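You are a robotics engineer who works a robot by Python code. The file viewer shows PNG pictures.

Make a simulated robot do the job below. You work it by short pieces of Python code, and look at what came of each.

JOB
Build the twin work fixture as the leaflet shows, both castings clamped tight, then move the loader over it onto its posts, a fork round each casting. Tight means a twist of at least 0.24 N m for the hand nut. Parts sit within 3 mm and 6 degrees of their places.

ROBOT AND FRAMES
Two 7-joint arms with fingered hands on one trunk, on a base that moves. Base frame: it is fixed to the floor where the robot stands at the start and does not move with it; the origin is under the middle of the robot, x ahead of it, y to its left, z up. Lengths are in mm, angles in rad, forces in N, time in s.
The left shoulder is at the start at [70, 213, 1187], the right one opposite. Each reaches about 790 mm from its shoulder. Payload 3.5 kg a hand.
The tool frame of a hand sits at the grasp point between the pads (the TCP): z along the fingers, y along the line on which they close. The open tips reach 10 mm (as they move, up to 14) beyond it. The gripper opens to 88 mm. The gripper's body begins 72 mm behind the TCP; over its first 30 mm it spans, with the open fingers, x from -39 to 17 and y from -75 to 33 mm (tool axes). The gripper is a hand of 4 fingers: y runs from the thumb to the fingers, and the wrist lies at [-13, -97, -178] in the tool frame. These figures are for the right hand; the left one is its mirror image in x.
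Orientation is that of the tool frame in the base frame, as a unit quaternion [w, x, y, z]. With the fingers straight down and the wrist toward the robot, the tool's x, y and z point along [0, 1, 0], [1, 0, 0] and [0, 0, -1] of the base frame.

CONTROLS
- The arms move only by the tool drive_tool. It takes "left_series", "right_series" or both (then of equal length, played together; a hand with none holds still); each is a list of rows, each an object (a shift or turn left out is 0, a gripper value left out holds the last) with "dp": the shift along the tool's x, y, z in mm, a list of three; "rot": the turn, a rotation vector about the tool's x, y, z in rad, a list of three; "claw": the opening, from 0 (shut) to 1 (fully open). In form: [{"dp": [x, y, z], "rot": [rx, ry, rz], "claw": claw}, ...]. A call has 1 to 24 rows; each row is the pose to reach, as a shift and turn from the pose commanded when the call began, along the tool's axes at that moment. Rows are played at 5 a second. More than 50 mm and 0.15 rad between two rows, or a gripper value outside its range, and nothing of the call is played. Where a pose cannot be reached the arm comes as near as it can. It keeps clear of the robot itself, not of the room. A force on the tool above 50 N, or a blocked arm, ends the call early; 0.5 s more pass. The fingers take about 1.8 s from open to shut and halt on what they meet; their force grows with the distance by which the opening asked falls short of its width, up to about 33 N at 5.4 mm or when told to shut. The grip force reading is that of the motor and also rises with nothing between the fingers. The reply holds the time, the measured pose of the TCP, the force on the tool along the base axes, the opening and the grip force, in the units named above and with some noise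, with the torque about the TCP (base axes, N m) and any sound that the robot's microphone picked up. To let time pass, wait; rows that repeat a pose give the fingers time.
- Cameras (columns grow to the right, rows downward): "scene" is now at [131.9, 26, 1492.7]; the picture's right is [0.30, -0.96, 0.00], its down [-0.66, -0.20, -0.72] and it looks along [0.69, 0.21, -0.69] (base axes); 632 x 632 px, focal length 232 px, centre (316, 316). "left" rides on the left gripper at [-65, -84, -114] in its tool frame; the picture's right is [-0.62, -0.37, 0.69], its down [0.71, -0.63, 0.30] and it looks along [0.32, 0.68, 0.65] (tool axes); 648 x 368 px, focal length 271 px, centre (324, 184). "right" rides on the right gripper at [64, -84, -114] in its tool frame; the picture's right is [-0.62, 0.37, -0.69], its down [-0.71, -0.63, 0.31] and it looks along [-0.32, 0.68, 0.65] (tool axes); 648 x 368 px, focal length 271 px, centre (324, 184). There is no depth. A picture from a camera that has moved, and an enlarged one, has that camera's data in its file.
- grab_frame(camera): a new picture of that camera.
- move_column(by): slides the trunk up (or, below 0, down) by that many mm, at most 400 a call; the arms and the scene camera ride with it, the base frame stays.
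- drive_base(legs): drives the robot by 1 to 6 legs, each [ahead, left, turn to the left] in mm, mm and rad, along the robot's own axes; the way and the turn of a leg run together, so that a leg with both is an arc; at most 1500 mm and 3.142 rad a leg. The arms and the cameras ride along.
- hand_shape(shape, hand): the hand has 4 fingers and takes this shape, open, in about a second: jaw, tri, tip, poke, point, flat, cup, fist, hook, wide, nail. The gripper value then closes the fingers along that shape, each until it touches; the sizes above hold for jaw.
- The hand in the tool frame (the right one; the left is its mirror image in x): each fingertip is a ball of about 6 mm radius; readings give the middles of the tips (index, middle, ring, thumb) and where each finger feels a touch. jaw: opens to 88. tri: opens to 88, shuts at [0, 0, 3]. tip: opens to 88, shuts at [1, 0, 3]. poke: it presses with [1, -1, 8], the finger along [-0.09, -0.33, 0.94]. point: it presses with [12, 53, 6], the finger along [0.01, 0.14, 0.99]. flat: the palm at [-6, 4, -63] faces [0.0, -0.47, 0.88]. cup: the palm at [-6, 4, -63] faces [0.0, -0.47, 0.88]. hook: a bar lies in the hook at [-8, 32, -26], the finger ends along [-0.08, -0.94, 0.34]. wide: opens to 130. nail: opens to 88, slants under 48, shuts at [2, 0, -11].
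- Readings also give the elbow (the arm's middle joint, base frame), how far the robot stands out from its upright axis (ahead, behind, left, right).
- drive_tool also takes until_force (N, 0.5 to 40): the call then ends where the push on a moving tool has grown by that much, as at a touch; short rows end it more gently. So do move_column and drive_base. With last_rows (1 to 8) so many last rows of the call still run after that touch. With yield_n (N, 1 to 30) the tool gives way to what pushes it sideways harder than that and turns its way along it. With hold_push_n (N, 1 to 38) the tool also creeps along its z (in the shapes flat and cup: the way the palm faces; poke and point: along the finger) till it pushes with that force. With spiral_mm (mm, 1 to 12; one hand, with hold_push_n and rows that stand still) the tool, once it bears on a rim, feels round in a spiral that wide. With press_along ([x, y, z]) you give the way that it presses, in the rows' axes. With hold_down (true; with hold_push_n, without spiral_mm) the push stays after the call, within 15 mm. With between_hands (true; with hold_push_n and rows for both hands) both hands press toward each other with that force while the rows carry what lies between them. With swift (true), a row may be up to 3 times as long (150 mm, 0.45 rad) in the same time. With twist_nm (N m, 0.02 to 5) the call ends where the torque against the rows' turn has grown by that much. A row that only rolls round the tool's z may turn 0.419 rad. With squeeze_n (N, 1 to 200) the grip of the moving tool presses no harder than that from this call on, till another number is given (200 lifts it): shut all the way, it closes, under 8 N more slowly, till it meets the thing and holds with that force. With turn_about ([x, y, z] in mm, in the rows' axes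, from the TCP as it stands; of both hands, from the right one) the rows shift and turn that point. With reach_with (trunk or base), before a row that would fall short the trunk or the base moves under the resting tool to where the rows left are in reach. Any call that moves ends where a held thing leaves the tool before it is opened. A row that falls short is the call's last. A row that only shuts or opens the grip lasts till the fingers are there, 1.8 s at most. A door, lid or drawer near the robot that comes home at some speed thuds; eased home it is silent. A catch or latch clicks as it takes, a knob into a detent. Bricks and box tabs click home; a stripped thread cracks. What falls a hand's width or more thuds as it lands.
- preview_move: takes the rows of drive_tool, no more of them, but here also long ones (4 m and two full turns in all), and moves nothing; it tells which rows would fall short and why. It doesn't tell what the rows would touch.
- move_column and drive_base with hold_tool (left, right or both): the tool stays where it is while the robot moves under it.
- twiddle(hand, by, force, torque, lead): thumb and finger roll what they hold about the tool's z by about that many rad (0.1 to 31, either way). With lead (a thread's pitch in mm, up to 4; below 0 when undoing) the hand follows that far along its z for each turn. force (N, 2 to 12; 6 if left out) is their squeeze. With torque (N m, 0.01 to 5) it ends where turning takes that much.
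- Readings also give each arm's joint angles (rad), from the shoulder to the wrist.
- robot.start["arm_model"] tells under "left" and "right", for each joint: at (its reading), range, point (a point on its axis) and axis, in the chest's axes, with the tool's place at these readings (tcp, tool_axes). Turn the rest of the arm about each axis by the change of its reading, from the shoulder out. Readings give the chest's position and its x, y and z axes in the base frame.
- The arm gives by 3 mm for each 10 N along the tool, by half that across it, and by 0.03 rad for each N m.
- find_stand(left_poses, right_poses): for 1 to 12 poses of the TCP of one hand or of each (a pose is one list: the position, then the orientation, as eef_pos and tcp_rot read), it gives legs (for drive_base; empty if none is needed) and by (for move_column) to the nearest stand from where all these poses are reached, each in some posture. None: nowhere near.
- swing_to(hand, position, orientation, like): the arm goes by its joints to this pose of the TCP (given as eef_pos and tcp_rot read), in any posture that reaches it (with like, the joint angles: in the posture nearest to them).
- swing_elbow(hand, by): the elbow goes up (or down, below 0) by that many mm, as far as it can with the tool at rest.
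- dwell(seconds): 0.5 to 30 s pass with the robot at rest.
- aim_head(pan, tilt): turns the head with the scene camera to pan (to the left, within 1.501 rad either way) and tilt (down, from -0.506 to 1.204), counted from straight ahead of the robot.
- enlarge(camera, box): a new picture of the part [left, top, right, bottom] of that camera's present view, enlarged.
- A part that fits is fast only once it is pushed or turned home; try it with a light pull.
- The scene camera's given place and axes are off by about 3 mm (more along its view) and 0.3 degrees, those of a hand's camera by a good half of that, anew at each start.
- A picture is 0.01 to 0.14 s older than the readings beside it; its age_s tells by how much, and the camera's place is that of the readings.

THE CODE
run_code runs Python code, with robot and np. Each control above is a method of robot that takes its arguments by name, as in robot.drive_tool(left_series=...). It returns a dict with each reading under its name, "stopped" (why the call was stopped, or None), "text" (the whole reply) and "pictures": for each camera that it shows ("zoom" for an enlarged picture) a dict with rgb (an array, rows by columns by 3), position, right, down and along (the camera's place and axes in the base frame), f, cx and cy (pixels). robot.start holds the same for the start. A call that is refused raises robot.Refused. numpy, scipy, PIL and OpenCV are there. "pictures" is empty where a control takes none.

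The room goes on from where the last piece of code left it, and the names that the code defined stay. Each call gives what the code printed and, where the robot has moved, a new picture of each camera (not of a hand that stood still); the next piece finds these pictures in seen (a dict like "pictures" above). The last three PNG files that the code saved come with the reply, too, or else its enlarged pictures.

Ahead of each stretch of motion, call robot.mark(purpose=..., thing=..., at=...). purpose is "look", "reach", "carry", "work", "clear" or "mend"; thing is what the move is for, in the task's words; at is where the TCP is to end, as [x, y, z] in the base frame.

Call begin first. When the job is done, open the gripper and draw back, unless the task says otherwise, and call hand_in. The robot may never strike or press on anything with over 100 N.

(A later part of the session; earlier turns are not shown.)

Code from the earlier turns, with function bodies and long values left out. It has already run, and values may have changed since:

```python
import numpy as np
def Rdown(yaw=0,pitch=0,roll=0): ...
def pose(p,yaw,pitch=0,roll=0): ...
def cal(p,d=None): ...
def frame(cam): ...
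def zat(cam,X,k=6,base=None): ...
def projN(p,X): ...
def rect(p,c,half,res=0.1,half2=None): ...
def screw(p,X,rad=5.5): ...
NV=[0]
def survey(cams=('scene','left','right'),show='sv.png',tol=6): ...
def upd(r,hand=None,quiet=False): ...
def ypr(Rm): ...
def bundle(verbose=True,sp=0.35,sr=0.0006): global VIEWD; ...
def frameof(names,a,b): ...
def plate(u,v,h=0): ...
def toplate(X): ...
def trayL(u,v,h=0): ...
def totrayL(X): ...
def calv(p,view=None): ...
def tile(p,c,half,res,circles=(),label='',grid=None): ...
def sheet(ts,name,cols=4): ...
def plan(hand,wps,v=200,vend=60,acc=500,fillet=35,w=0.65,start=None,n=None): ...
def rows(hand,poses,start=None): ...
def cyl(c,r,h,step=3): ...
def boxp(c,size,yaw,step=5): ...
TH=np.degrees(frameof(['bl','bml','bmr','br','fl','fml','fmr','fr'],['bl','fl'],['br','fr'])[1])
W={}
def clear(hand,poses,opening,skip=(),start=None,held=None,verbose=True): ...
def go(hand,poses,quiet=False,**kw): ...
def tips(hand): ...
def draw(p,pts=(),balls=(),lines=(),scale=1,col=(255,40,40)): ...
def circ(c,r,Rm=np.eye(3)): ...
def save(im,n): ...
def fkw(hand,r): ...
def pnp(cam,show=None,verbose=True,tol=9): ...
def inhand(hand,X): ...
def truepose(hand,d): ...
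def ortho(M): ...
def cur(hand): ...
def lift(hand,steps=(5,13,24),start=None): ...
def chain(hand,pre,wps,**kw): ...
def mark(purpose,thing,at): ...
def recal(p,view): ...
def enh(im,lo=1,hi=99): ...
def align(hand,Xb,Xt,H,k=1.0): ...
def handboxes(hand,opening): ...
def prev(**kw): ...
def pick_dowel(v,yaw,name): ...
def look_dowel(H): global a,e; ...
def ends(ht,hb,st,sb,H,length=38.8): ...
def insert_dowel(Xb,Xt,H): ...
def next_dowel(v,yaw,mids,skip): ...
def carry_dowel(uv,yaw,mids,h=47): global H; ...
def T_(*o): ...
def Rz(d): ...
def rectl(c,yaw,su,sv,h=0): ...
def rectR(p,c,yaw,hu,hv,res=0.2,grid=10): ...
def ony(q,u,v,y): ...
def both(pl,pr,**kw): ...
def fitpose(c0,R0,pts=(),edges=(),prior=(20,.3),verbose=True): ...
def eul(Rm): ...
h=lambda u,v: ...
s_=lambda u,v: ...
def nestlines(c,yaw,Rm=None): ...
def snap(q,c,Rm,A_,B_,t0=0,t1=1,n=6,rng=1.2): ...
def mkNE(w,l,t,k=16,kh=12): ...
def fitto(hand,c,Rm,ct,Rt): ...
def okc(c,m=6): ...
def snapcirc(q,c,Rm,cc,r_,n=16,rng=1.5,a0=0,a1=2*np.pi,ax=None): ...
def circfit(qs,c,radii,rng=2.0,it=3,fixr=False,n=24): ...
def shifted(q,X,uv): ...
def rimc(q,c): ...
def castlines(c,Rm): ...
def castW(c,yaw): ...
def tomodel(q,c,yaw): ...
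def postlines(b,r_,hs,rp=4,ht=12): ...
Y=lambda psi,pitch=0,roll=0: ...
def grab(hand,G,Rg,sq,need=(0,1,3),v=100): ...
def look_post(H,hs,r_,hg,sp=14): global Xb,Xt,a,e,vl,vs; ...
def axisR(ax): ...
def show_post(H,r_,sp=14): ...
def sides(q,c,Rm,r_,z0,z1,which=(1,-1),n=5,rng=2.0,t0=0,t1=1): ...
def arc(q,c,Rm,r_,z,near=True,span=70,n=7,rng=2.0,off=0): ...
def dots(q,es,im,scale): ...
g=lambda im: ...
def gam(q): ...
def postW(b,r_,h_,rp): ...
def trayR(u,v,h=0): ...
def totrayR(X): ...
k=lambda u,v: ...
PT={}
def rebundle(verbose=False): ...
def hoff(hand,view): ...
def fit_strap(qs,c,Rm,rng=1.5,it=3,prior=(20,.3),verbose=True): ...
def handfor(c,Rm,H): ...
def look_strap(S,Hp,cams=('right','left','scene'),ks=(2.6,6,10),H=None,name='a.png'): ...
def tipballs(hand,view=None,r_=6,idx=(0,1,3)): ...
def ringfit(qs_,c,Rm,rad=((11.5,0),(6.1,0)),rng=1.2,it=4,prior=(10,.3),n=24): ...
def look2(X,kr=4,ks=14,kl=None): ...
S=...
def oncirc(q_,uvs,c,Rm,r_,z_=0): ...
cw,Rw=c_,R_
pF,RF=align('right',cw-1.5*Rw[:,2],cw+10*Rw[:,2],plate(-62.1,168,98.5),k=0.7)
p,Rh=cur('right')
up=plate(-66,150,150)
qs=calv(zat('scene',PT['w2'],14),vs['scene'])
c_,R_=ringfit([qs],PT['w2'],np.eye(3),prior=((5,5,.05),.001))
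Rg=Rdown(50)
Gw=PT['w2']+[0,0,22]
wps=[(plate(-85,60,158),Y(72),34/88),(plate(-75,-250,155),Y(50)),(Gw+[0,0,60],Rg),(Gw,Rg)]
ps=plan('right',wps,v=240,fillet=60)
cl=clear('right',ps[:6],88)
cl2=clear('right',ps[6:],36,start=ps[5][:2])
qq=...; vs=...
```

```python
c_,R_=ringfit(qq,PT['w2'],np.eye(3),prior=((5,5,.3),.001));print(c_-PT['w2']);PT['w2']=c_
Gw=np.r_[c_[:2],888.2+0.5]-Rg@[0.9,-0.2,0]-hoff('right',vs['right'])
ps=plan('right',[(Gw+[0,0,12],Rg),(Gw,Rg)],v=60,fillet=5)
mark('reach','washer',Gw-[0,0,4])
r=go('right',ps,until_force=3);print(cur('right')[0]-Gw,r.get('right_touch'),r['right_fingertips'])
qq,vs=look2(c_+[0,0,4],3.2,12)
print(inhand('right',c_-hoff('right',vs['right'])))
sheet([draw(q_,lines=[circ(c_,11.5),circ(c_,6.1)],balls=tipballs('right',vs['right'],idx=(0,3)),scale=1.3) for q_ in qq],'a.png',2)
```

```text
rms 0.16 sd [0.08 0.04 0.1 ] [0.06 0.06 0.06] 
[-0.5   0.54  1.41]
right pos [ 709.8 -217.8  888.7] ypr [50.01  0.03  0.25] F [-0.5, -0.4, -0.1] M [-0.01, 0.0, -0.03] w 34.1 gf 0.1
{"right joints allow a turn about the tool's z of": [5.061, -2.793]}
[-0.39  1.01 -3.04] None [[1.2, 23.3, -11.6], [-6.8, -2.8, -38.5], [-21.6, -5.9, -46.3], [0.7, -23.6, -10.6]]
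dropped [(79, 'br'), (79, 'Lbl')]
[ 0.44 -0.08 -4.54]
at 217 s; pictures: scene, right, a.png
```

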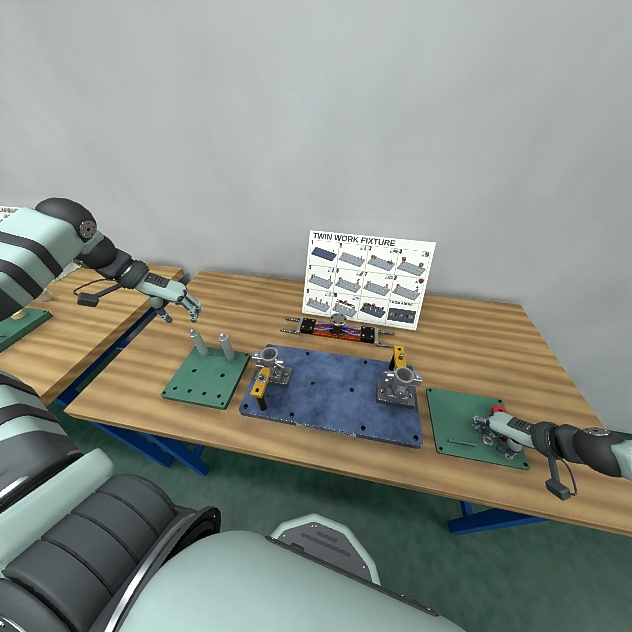

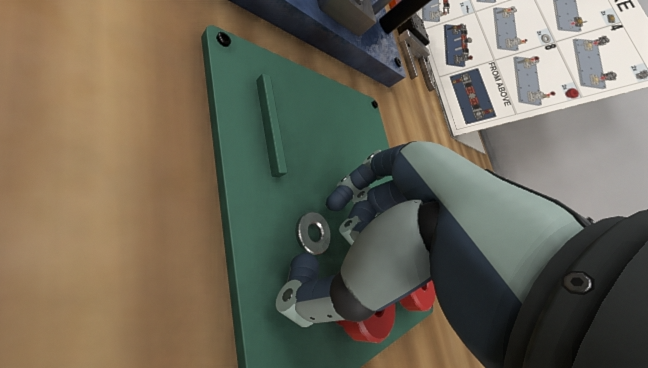

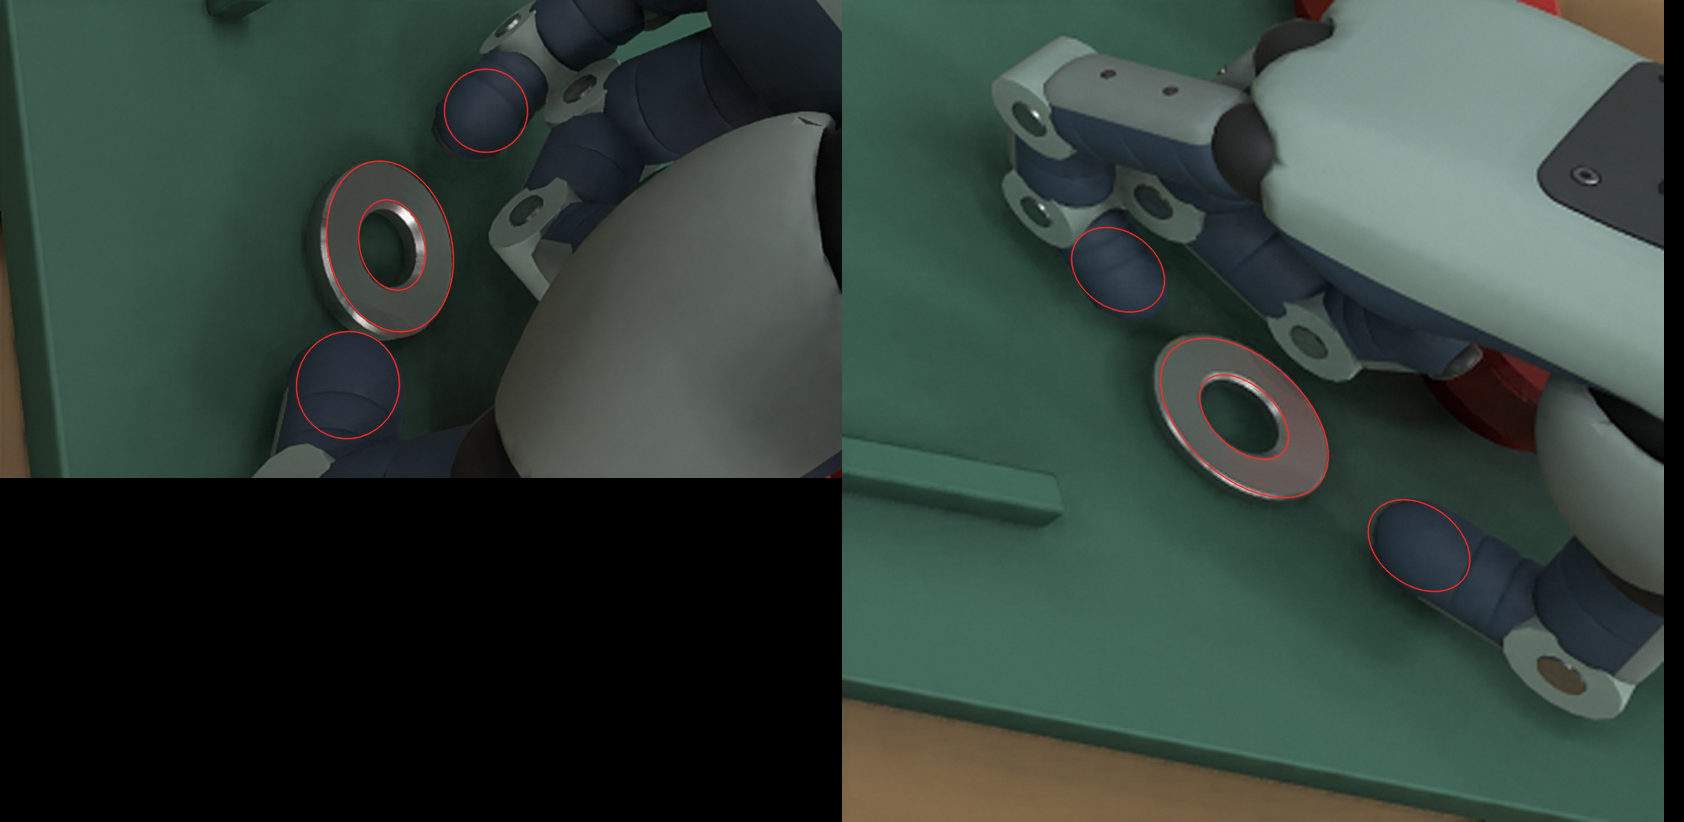

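```python
p,Rh=cur('right')
r=go('right',[(p,Rh,None)]*5,hold_push_n=3);print(cur('right')[0]-p,r['right_fingertips'],r.get('right_touch'))
qq,vs=look2(c_+[0,0,4],3.2,12)
print(inhand('right',c_-hoff('right',vs['right'])))
sheet([draw(q_,lines=[circ(c_,11.5),circ(c_,6.1)],balls=tipballs('right',vs['right'],idx=(0,3)),scale=1.3) for q_ in qq],'a.png',2)
```

```text
right pos [ 709.8 -217.1  883.4] ypr [50.01 -0.18 -0.19] F [0.5, 0.1, 3.5] M [0.07, -0.02, -0.01] w 34.1 gf 0.1
{'left_mean force': [-0.03, 0.0, -0.18], 'right_mean force': [0.08, -0.27, 0.97], 'right_touch': [[4.0, 18.7, -5.1], None, None, None], "right joints allow a turn about the tool's z of": [5.061, -2.793]}
[ 0.1  -1.23 -5.49] [[1.1, 22.2, -10.8], [-6.8, -2.8, -38.5], [-21.6, -5.9, -46.3], [0.8, -24.1, -12.4]] [[4.0, 18.7, -5.1], None, None, None]
dropped [(81, 'bl'), (81, 'br')]
[ 0.69 -0.11 -9.22]
at 219 s; pictures: scene, right, a.png
```

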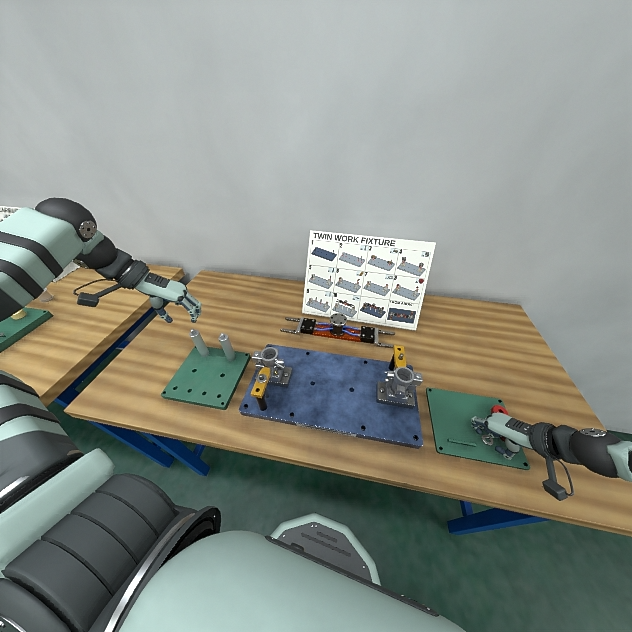

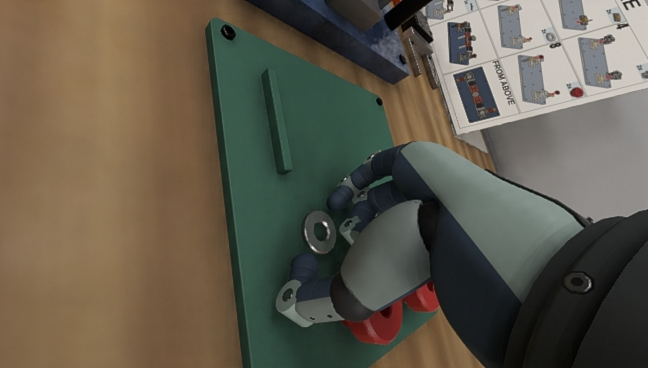

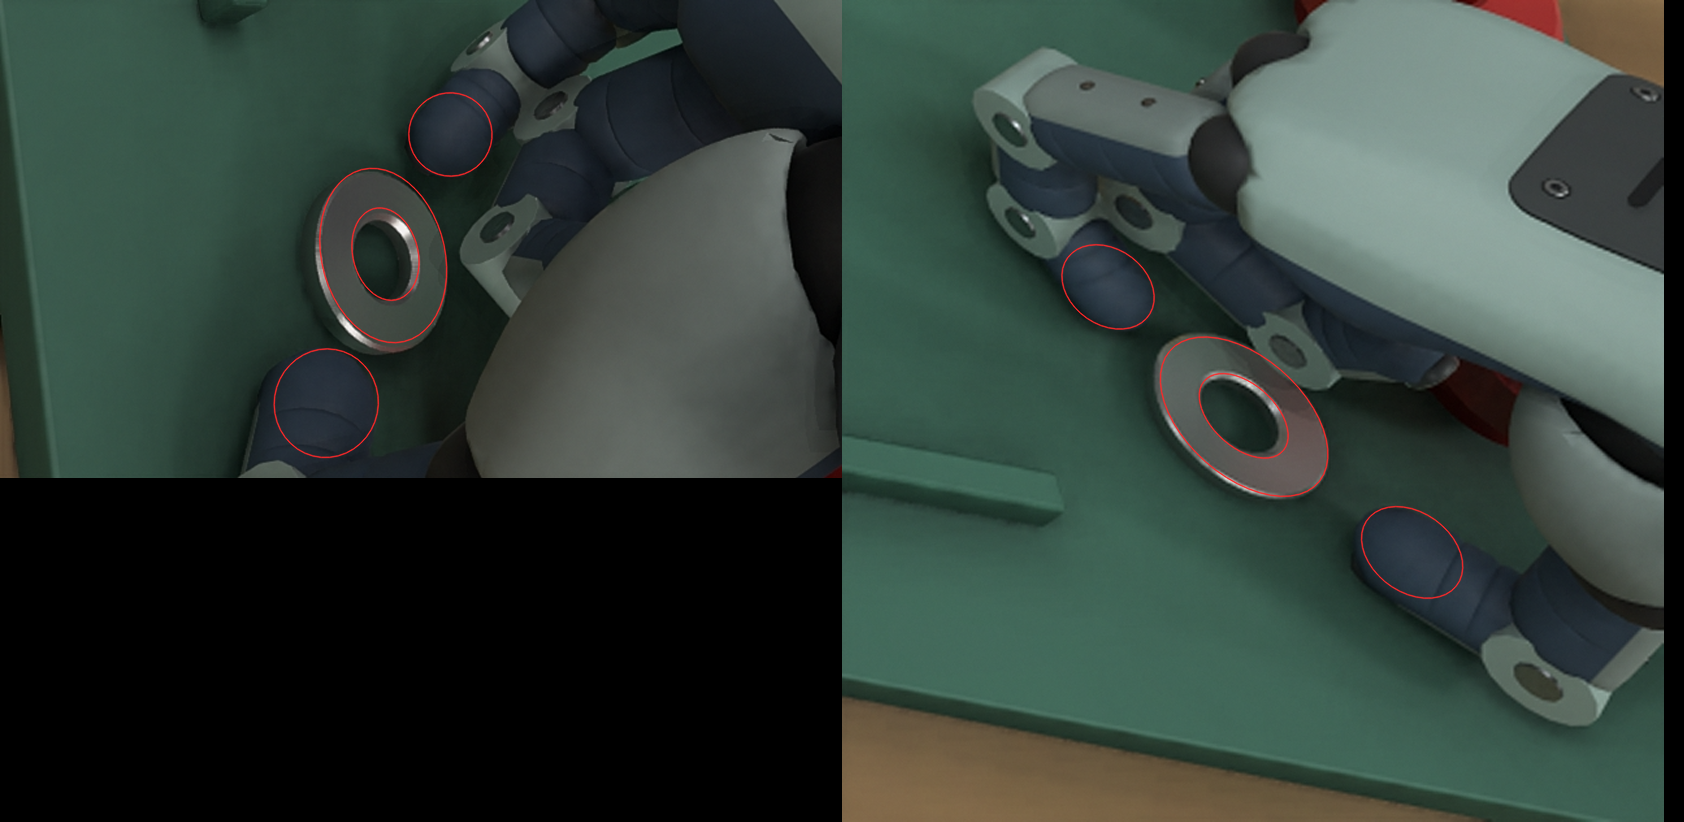

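```python
p,Rh=cur('right')
r=go('right',[(p,Rh,0.0),(p,Rh,0.0)],hold_push_n=3,squeeze_n=5);print(cur('right')[0]-p,r['right_fingertips'],r.get('right_touch'))
qq,vs=look2(c_+[0,0,4],4,14)
sheet([draw(q_,lines=[circ(c_,11.5),circ(c_,6.1)],scale=1.3) for q_ in qq],'a.png',2)
```

```text
right pos [ 709.4 -217.4  883.6] ypr [50.01 -0.28 -0.23] F [0.7, -0.4, 1.7] M [0.03, -0.02, 0.01] w 18.8 gf 4.6
{'left_mean force': [-0.05, 0.03, -0.15], 'right_mean force': [-0.04, -0.24, 3.12], 'right_touch': [[1.5, 11.1, -8.0], None, None, [1.4, -13.3, -7.3]], "right joints allow a turn about the tool's z of": [5.061, -2.793]}
[-0.33 -0.31  0.26] [[2.9, 14.6, -11.5], [-6.5, -2.6, -45.2], [-20.8, -6.5, -50.4], [2.0, -16.9, -11.0]] [[1.5, 11.1, -8.0], None, None, [1.4, -13.3, -7.3]]
dropped [(83, 'br'), (83, 'Lbl')]
at 221 s; pictures: scene, right, a.png
```

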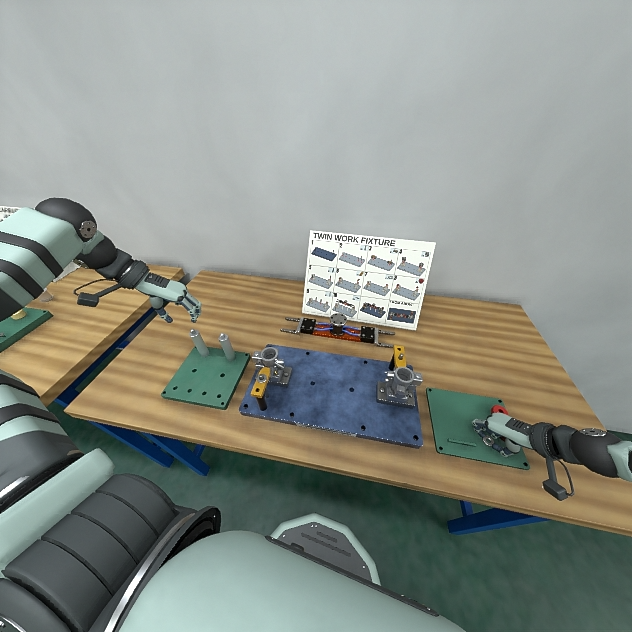

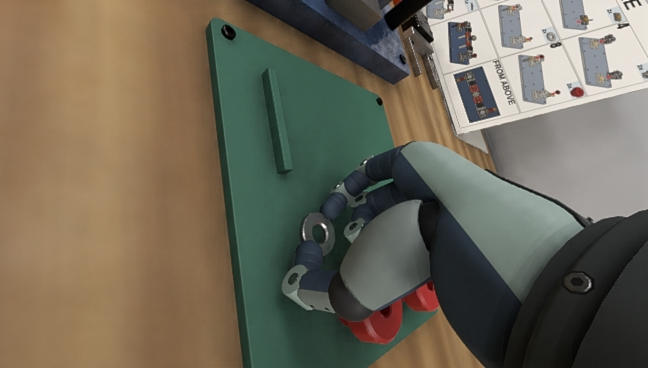

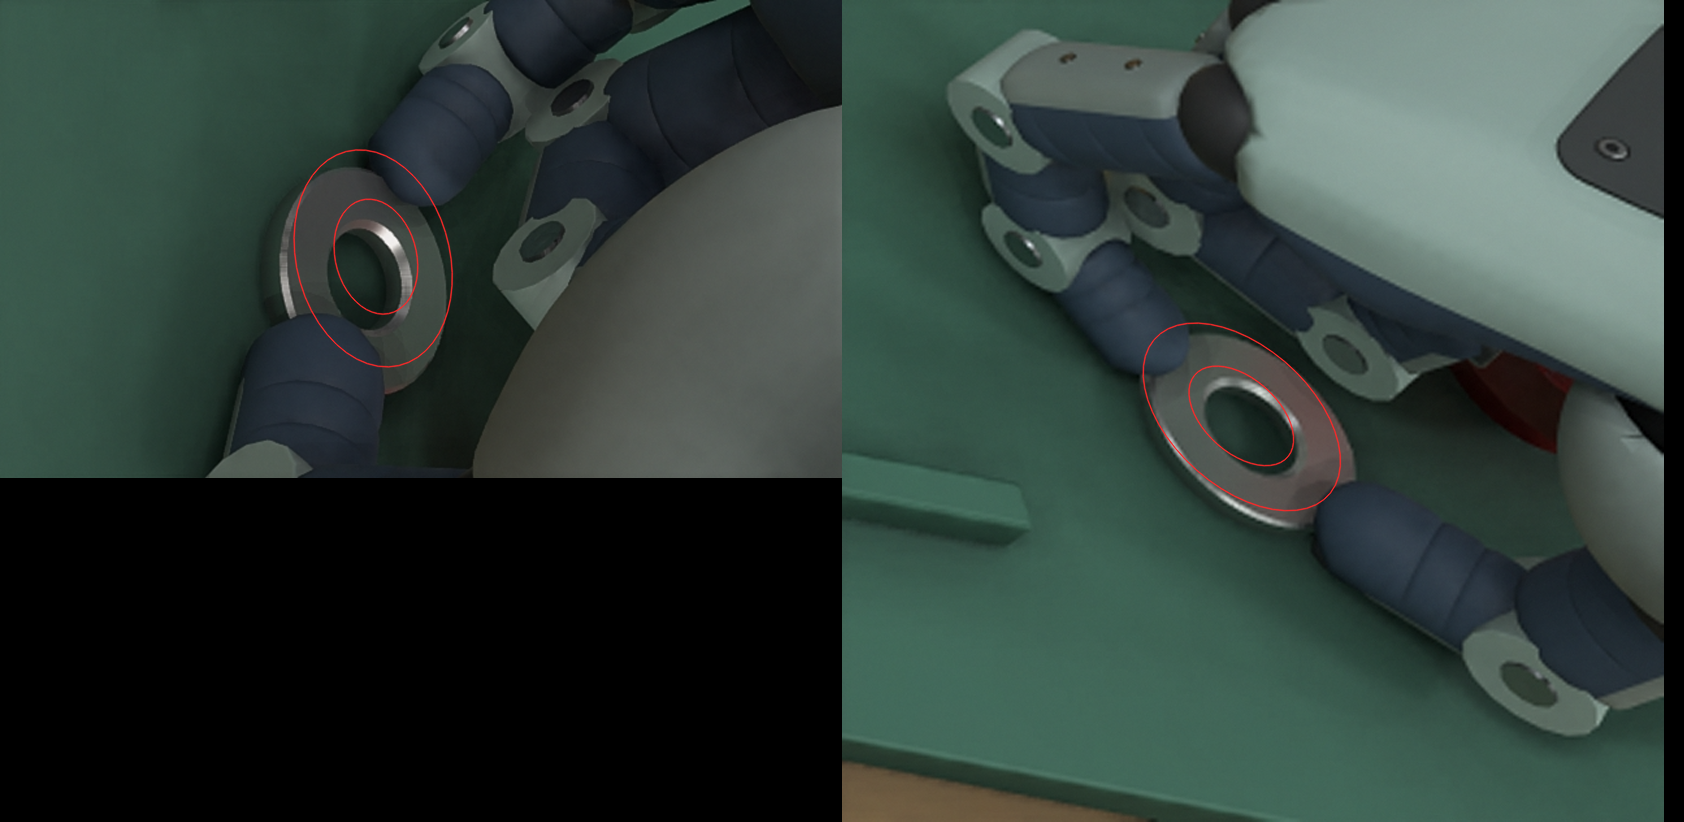

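```python
p,Rh=cur('right')
mark('carry','washer',plate(62,-168,86))
r=go('right',[(p+[0,0,z_],Rh,None) for z_ in (8,16,24)]);print(r['right_fingertips'],r.get('right_touch'))
p,Rh=cur('right');X=p+Rh@[0.7,-1.7,-9]
qq,vs=look2(X,4,14)
p=p+hoff('right',vs['right'])
cw,Rw=ringfit(qq,p+Rh@[0.7,-1.7,-9],np.eye(3),rng=1.5);WH=(Rh.T@(cw-p),Rh.T@Rw);print(WH[0],WH[1][:,2])
sheet([draw(q_,lines=[circ(cw,11.5,Rw),circ(cw,6.1,Rw)],scale=1.3) for q_ in qq],'a.png',2)
```

```text
right pos [ 708.5 -217.5  905.8] ypr [50.01 -0.28 -0.23] F [0.1, -0.6, 0.2] M [-0.01, -0.01, -0.02] w 17.8 gf 5.5
{'right_touch': [[-0.2, 10.8, -5.6], None, None, [1.0, -12.0, -7.3]], "right joints allow a turn about the tool's z of": [5.061, -2.793]}
[[1.8, 13.9, -10.1], [-6.8, -2.5, -48.4], [-21.1, -3.8, -54.2], [2.0, -16.9, -11.0]] [[-0.2, 10.8, -5.6], None, None, [1.0, -12.0, -7.3]]
dropped [(84, 'Rbr'), (85, 'br'), (85, 'Lbl')]
rms 0.18 sd [0.09 0.05 0.1 ] [0.64 0.51 2.03] 
[-0.25 -1.1  -7.12] [ 0.06  0.08 -0.99]
at 222 s; pictures: scene, right, a.png
```

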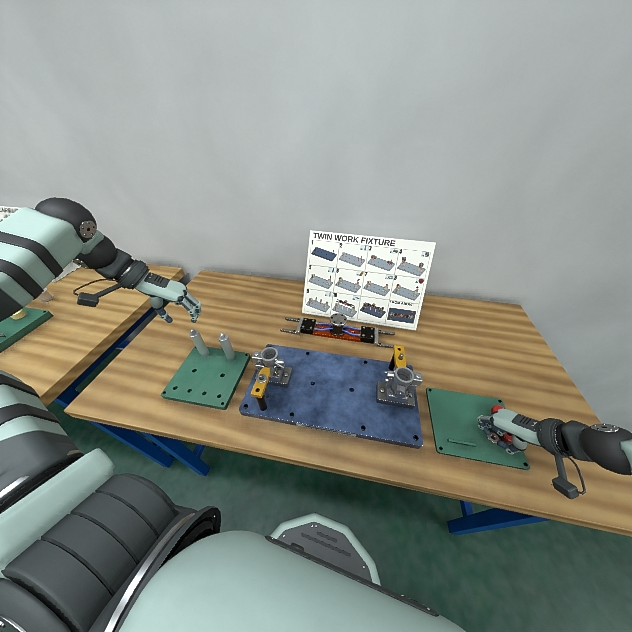

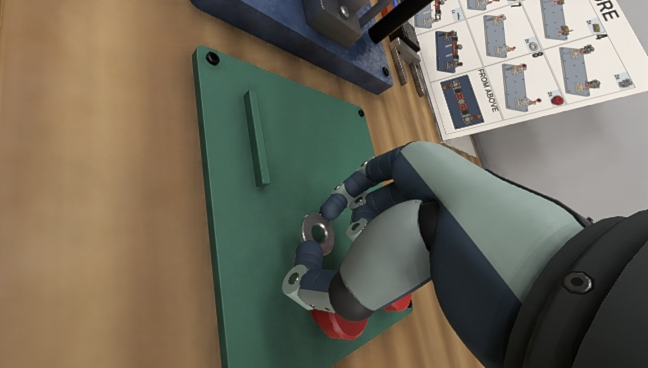

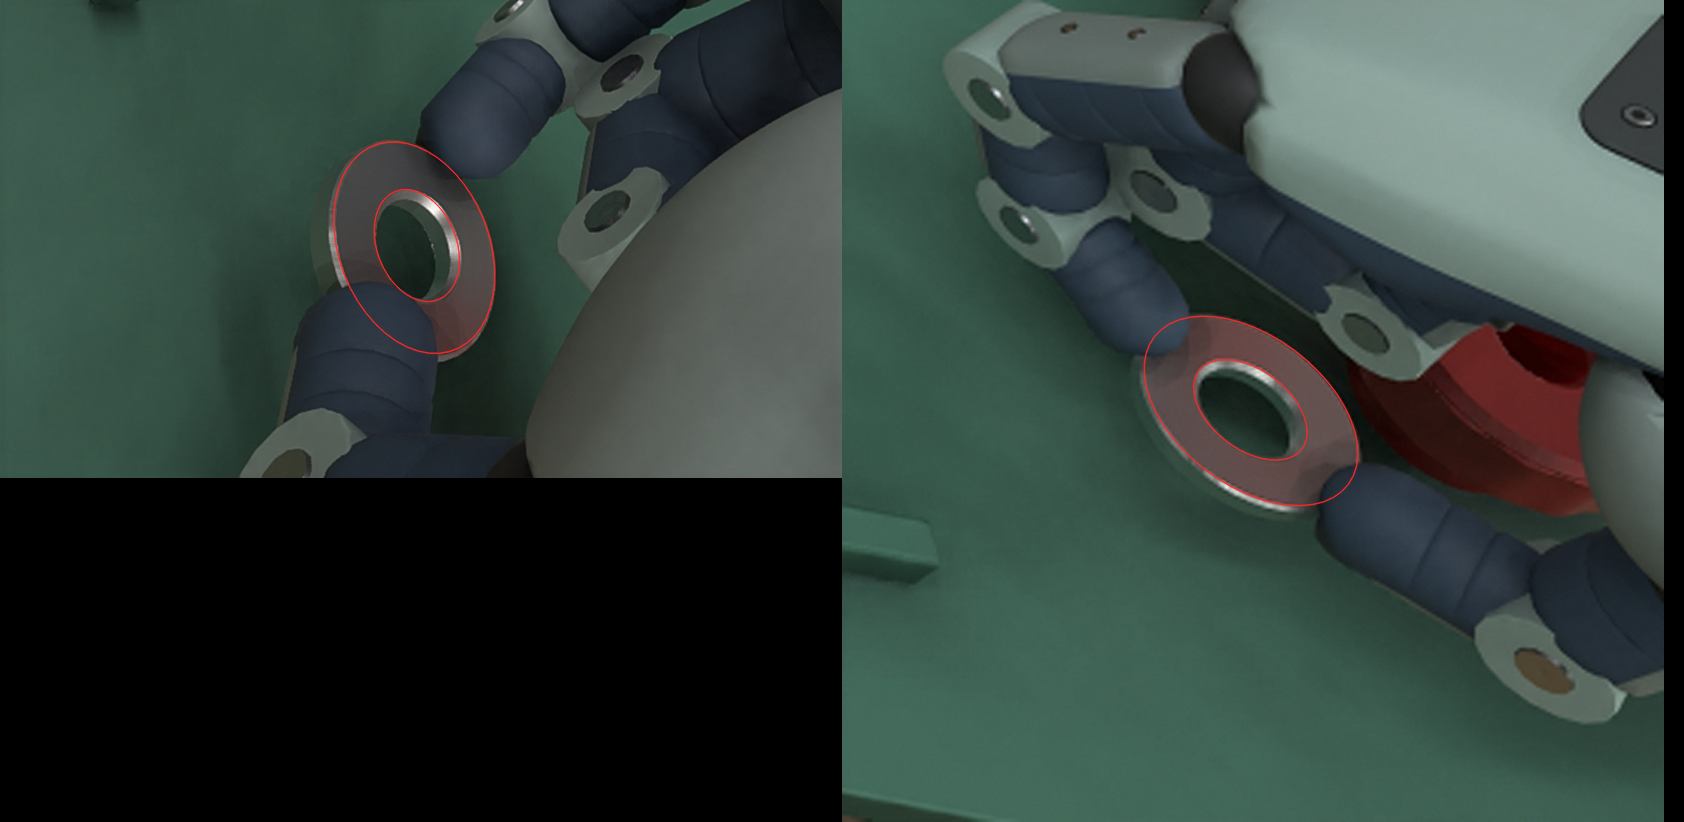

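```python
p,Rh=cur('right')
RT=Y(80);pT=plate(62,-168,120)-RT@WH[0]
wps=[(p+[0,0,45],Rh),(plate(45,-270,140),Y(70)),(pT+[0,0,24],RT),(pT,RT)]
ps=plan('right',wps,v=170,fillet=45,acc=350);print(len(ps))
cl=clear('right',ps,40,skip=('w2','studR'))
if okc(cl,4) and prev(right=ps):
    r=go('right',ps);print(cur('right')[0]-pT,r['right_fingertips'],r.get('right_touch'));W.pop('w2',None)
    S=plate(62,-168,106);qq,vs=look2(S+[0,0,7],3.6,16,14)
    p,Rh=cur('right');p=p+hoff('right',vs['right']);print('from grip',toplate(p+Rh@WH[0]))
    cw,Rw=ringfit(qq[:2],p+Rh@WH[0],Rh@WH[1]);print(toplate(cw),Rz(-TH)@Rw[:,2])
    sheet([draw(q_,lines=[circ(cw,11.5,Rw),circ(cw,6.1,Rw),circ(S,5),circ(plate(62,-168,90.8),6.5)],scale=1.3) for q_ in (qq[0],qq[2],qq[1])],'a.png',2)
```

```text
13
clearance (mm,row,box) {'castR': (22.1, 13, 0), 'hR': (20.8, 13, 0), 'n2': (17.4, 1, 0), 'sR': (13.2, 13, 0)}
preview: every row is in reach
right pos [ 811.3   16.6 1015.3] ypr [86.56  0.34  0.01] F [0.1, -0.7, 0.1] M [-0.01, 0.0, -0.03] w 17.6 gf 5.0
{'right_touch': [[-1.1, 10.1, -5.2], None, None, [0.3, -13.4, -6.1]], "right joints allow a turn about the tool's z of": [2.793, -2.793]}
[ 0.48 -0.45  1.2 ] [[1.8, 13.9, -10.1], [-6.8, -2.5, -48.4], [-21.1, -3.8, -54.2], [1.8, -17.1, -10.6]] [[-1.1, 10.1, -5.2], None, None, [0.3, -13.4, -6.1]]
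dropped [(87, 'bl'), (87, 'br'), (87, 'Lbl'), (88, 'Lbr')]
Traceback (most recent call last):
  File "code137", line 8, in <module>
    S=plate(62,-168,106);qq,vs=look2(S+[0,0,7],3.6,16,14)
                               ~~~~~^^^^^^^^^^^^^^^^^^^^^
  File "code127", line 11, in look2
    return [calv(zat(cam,X,k_),vs[cam]) for cam,k_ in zip(cams,(kr,ks,kl))],vs
            ~~~~^^^^^^^^^^^^^^^^^^^^^^^
  File "code14", line 19, in calv
    return cal(p,CAL[p['cam']]+(VIEWD[view] if view else 0))
                     ~^^^^^^^
TypeError: 'NoneType' object is not subscriptable
at 225 s; pictures: scene, right, 1730_zoom.png, 1732_zoom.png, 1734_zoom.png
```

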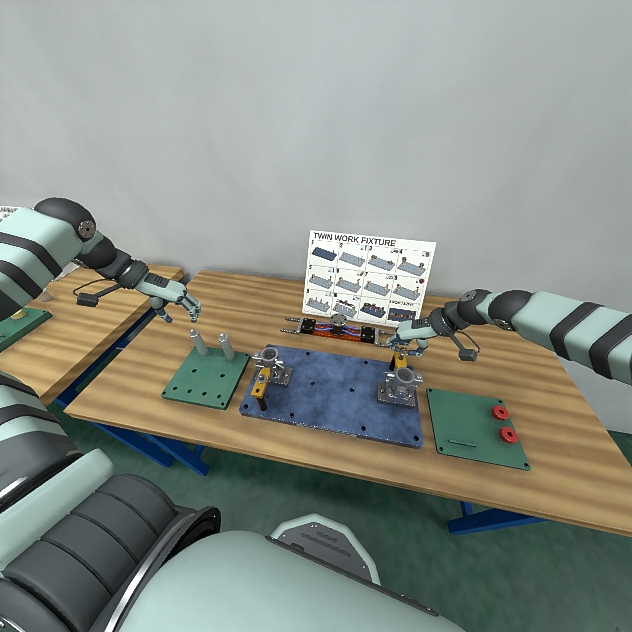

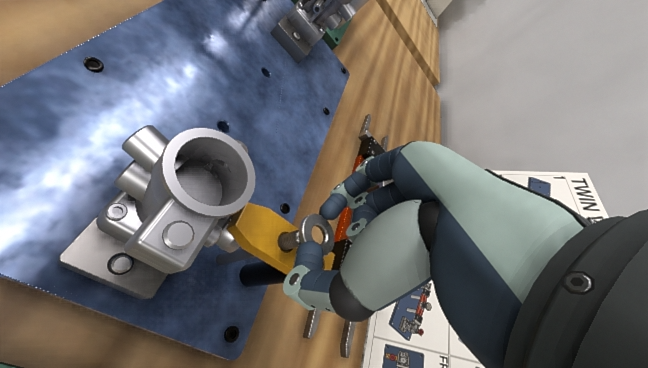

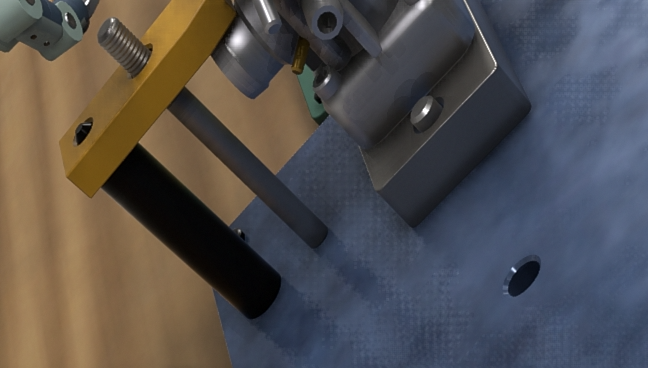

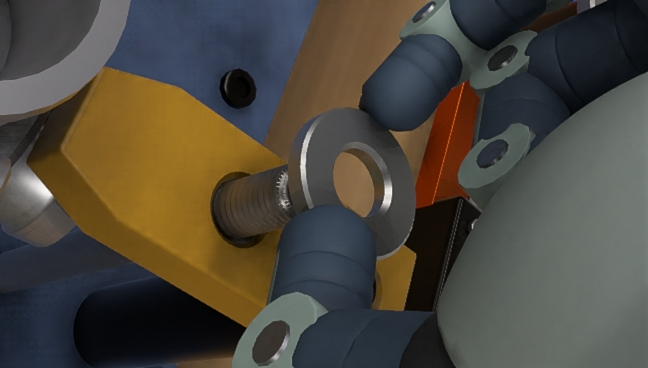

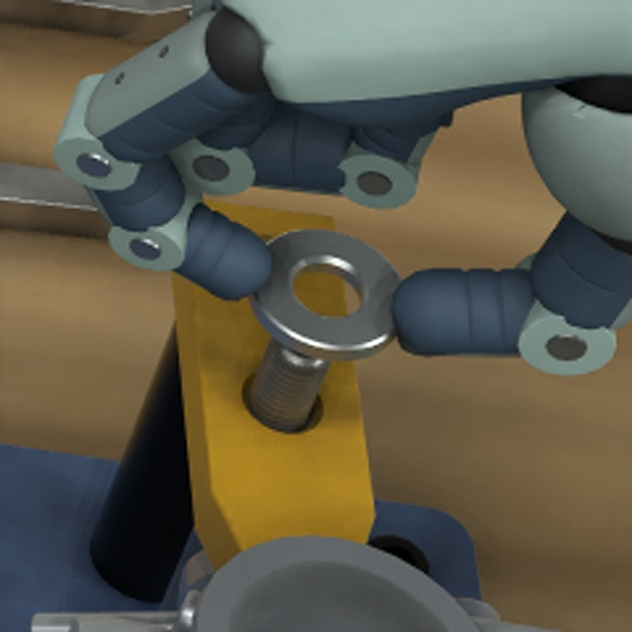

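```python
vs={'right':NV[0]-2,'scene':NV[0]-1,'left':NV[0]};S=plate(62,-168,106)
qq=[calv(zat('right',S+[0,0,7],4),vs['right']),calv(zat('scene',S+[0,0,7],22),vs['scene'])]
p,Rh=cur('right');p=p+hoff('right',vs['right']);print('from grip',toplate(p+Rh@WH[0]))
cw,Rw=ringfit(qq[:2],p+Rh@WH[0],Rh@WH[1]);print(toplate(cw),Rz(-TH)@Rw[:,2],Rh.T@(cw-p))
sheet([draw(q_,lines=[circ(cw,11.5,Rw),circ(cw,6.1,Rw),circ(S,5),circ(S-[0,0,10],5),circ(plate(61.6,-168.3,91),6.5)],scale=1.3) for q_ in qq],'a.png',2)
```

```text
from grip [  62.18 -168.1   120.2 ]
rms 0.21 sd [0.08 0.06 0.1 ] [0.51 0.46 3.31] 
[  62.68 -168.33  120.22] [-0.06  0.1   0.99] [-0.78 -1.24 -7.14]
at 225 s; pictures: a.png
```

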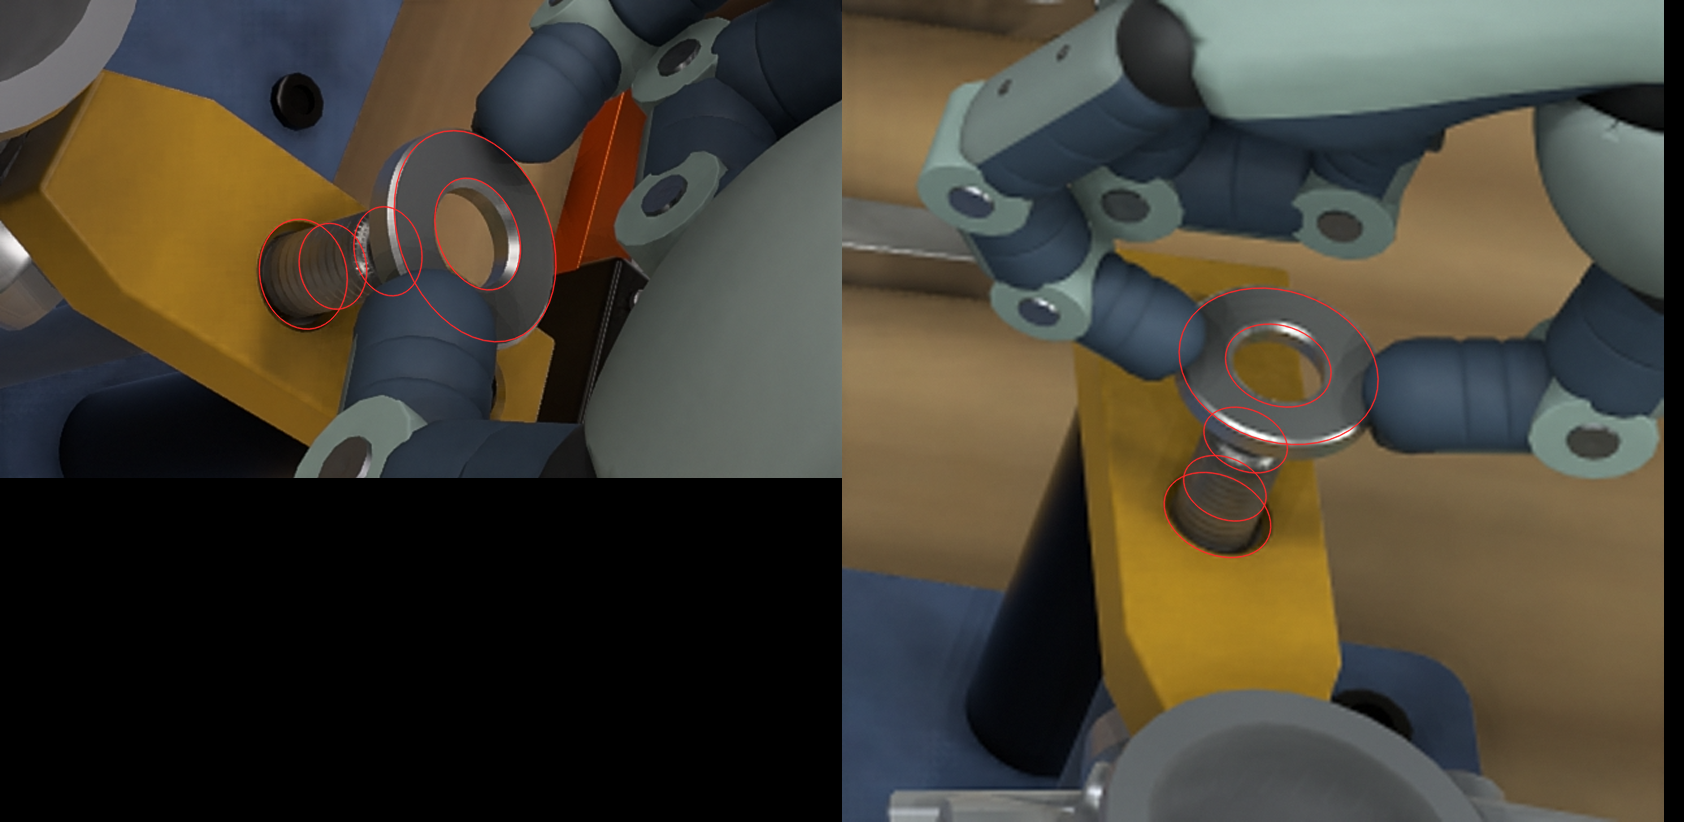

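```python
pF,RF=align('right',cw-1.5*Rw[:,2],cw+10*Rw[:,2],plate(62.0,-168.2,94.5),k=0.7);print(toplate(pF),ypr(RF))
ps=plan('right',[(pF+[0,0,19],RF),(pF,RF)],v=35,fillet=2);print(len(ps))
cl=clear('right',ps,40,skip=('studR','sR'))
if okc(cl,3) and prev(right=ps):
    mark('carry','washer',pF)
    r=go('right',ps,until_force=3);print(cur('right')[0]-pF,r['right_fingertips'],r.get('right_touch'))
    qq,vs=look2(S-[0,0,8],3.6,18,12)
    sheet([draw(q_,lines=[circ(S,5),circ(plate(62,-168,96),11.5)],scale=1.) for q_ in (qq[0],qq[2],qq[1])],'a.png',3)
```

```text
[  61.4  -166.78   89.95] [86.41  3.72  2.93]
4
clearance (mm,row,box) {'castR': (1.4, 4, 0), 'hR': (12.6, 4, 0)}
at 225 s; pictures: none, as the robot has not moved
```

```python
l=(W['castR']-pF)@RF;m=(l[:,2]<-2)&(l[:,1]>-60)&(l[:,1]<55);print('nearest casting point above nail level, tool x',l[m][:,0].min())
if l[m][:,0].min()>26 and prev(right=ps):
    mark('carry','washer',pF)
    r=go('right',ps,until_force=3);print(cur('right')[0]-pF,r['right_fingertips'],r.get('right_touch'))
    qq,vs=look2(S-[0,0,8],3.6,18,12)
    sheet([draw(q_,lines=[circ(S,5),circ(plate(62,-168,96),11.5)],scale=1.) for q_ in (qq[0],qq[2],qq[1])],'a.png',3)
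```

```text
nearest casting point above nail level, tool x 38.48580487069347
preview: every row is in reach
right pos [ 812.3   17.2 1003.2] ypr [86.36  3.58  2.87] F [0.1, 0.4, 0.4] M [-0.04, 0.03, -0.03] w 17.3 gf 5.4
STOPPED: stopped in row 3 (right hand): the force on the tool changed by as much as was asked; the commanded pose now lies on the row's line, as far along as the tool got
{'right_touch': [[0.1, 10.2, -5.3], None, None, [1.1, -12.8, -6.8]], "right joints allow a turn about the tool's z of": [2.793, -1.396], 'stopped in row 3 (right hand)': "the force on the tool changed by as much as was asked; the commanded pose now lies on the row's line, as far along as the tool got"}
[ 1.12  0.47 11.77] [[1.8, 13.9, -10.1], [-6.8, -2.5, -48.4], [-21.1, -3.8, -54.2], [1.8, -17.1, -10.6]] [[0.1, 10.2, -5.3], None, None, [1.1, -12.8, -6.8]]
dropped [(89, 'bmr'), (90, 'bl'), (90, 'br'), (91, 'Lbr')]
at 227 s; pictures: scene, right, a.png
```

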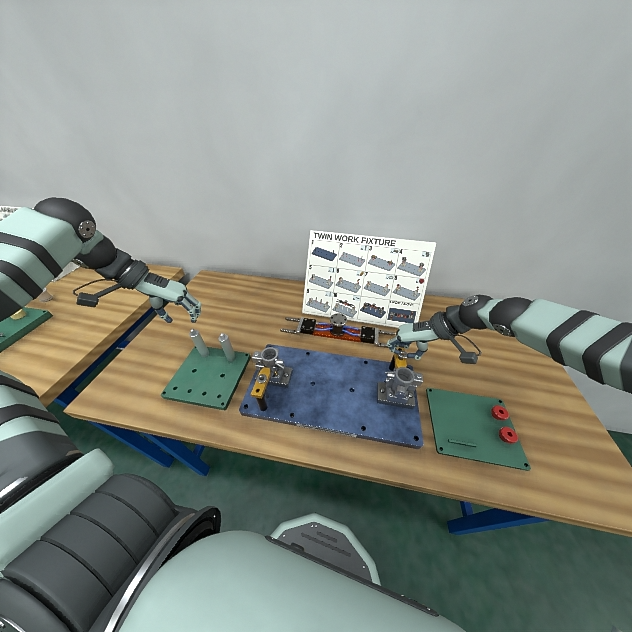

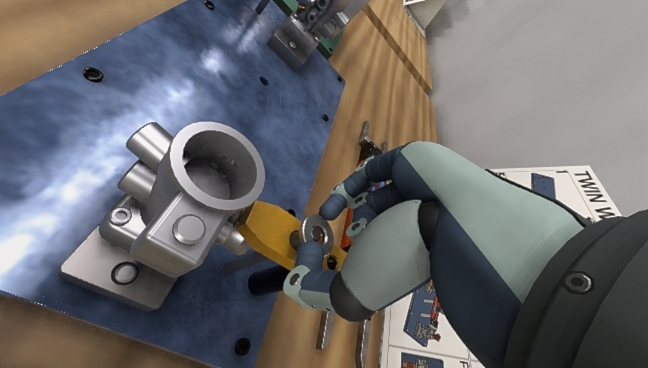

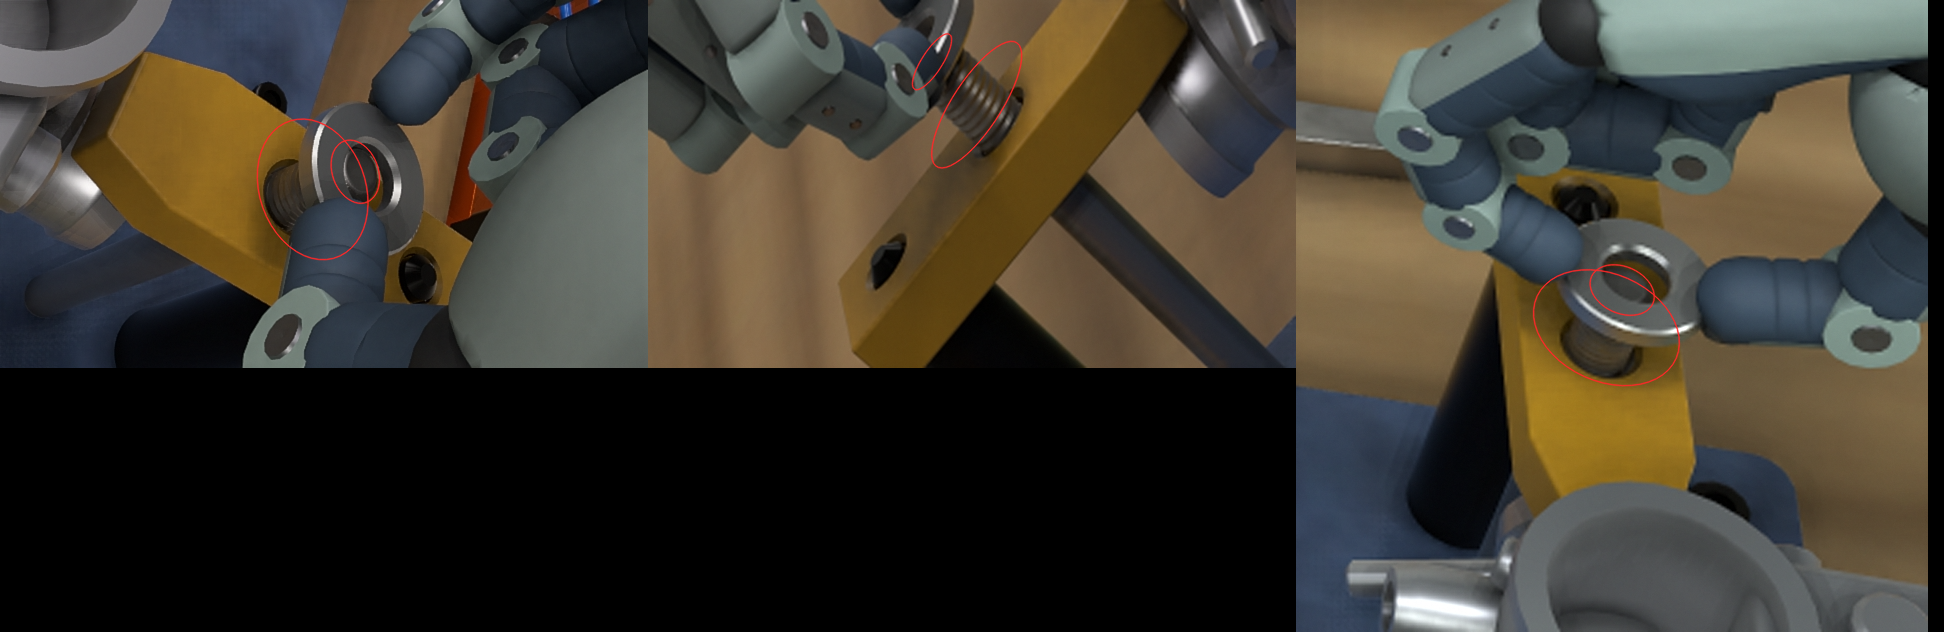

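```python
qq=[calv(zat('right',S,6),vs['right']),calv(zat('scene',S,26),vs['scene']),calv(zat('left',S-[0,0,2],16),vs['left'])]
p,Rh=cur('right');p=p+hoff('right',vs['right']);c0=p+Rh@np.array([-.6,-1.2,-7.1]);print('from grip',toplate(c0))
cw,Rw=ringfit(qq[:2],c0,Rh@WH[1]);print(toplate(cw),Rz(-TH)@Rw[:,2],Rh.T@(cw-p))
sheet([draw(q_,lines=[circ(cw,11.5,Rw),circ(cw,6.1,Rw),circ(S,5),circ(S+[0,0,1.2],3.8),circ(S-[0,0,10],5)],scale=1.4) for q_ in (qq[0],qq[2],qq[1])],'a.png',2)
```

```text
from grip [  62.99 -168.53  109.11]
rms 0.17 sd [0.08 0.07 0.1 ] [0.53 0.67 4.13] 
[  62.87 -169.29  109.56] [0.04 0.03 1.  ] [-0.6  -1.93 -7.59]
at 227 s; pictures: a.png
```

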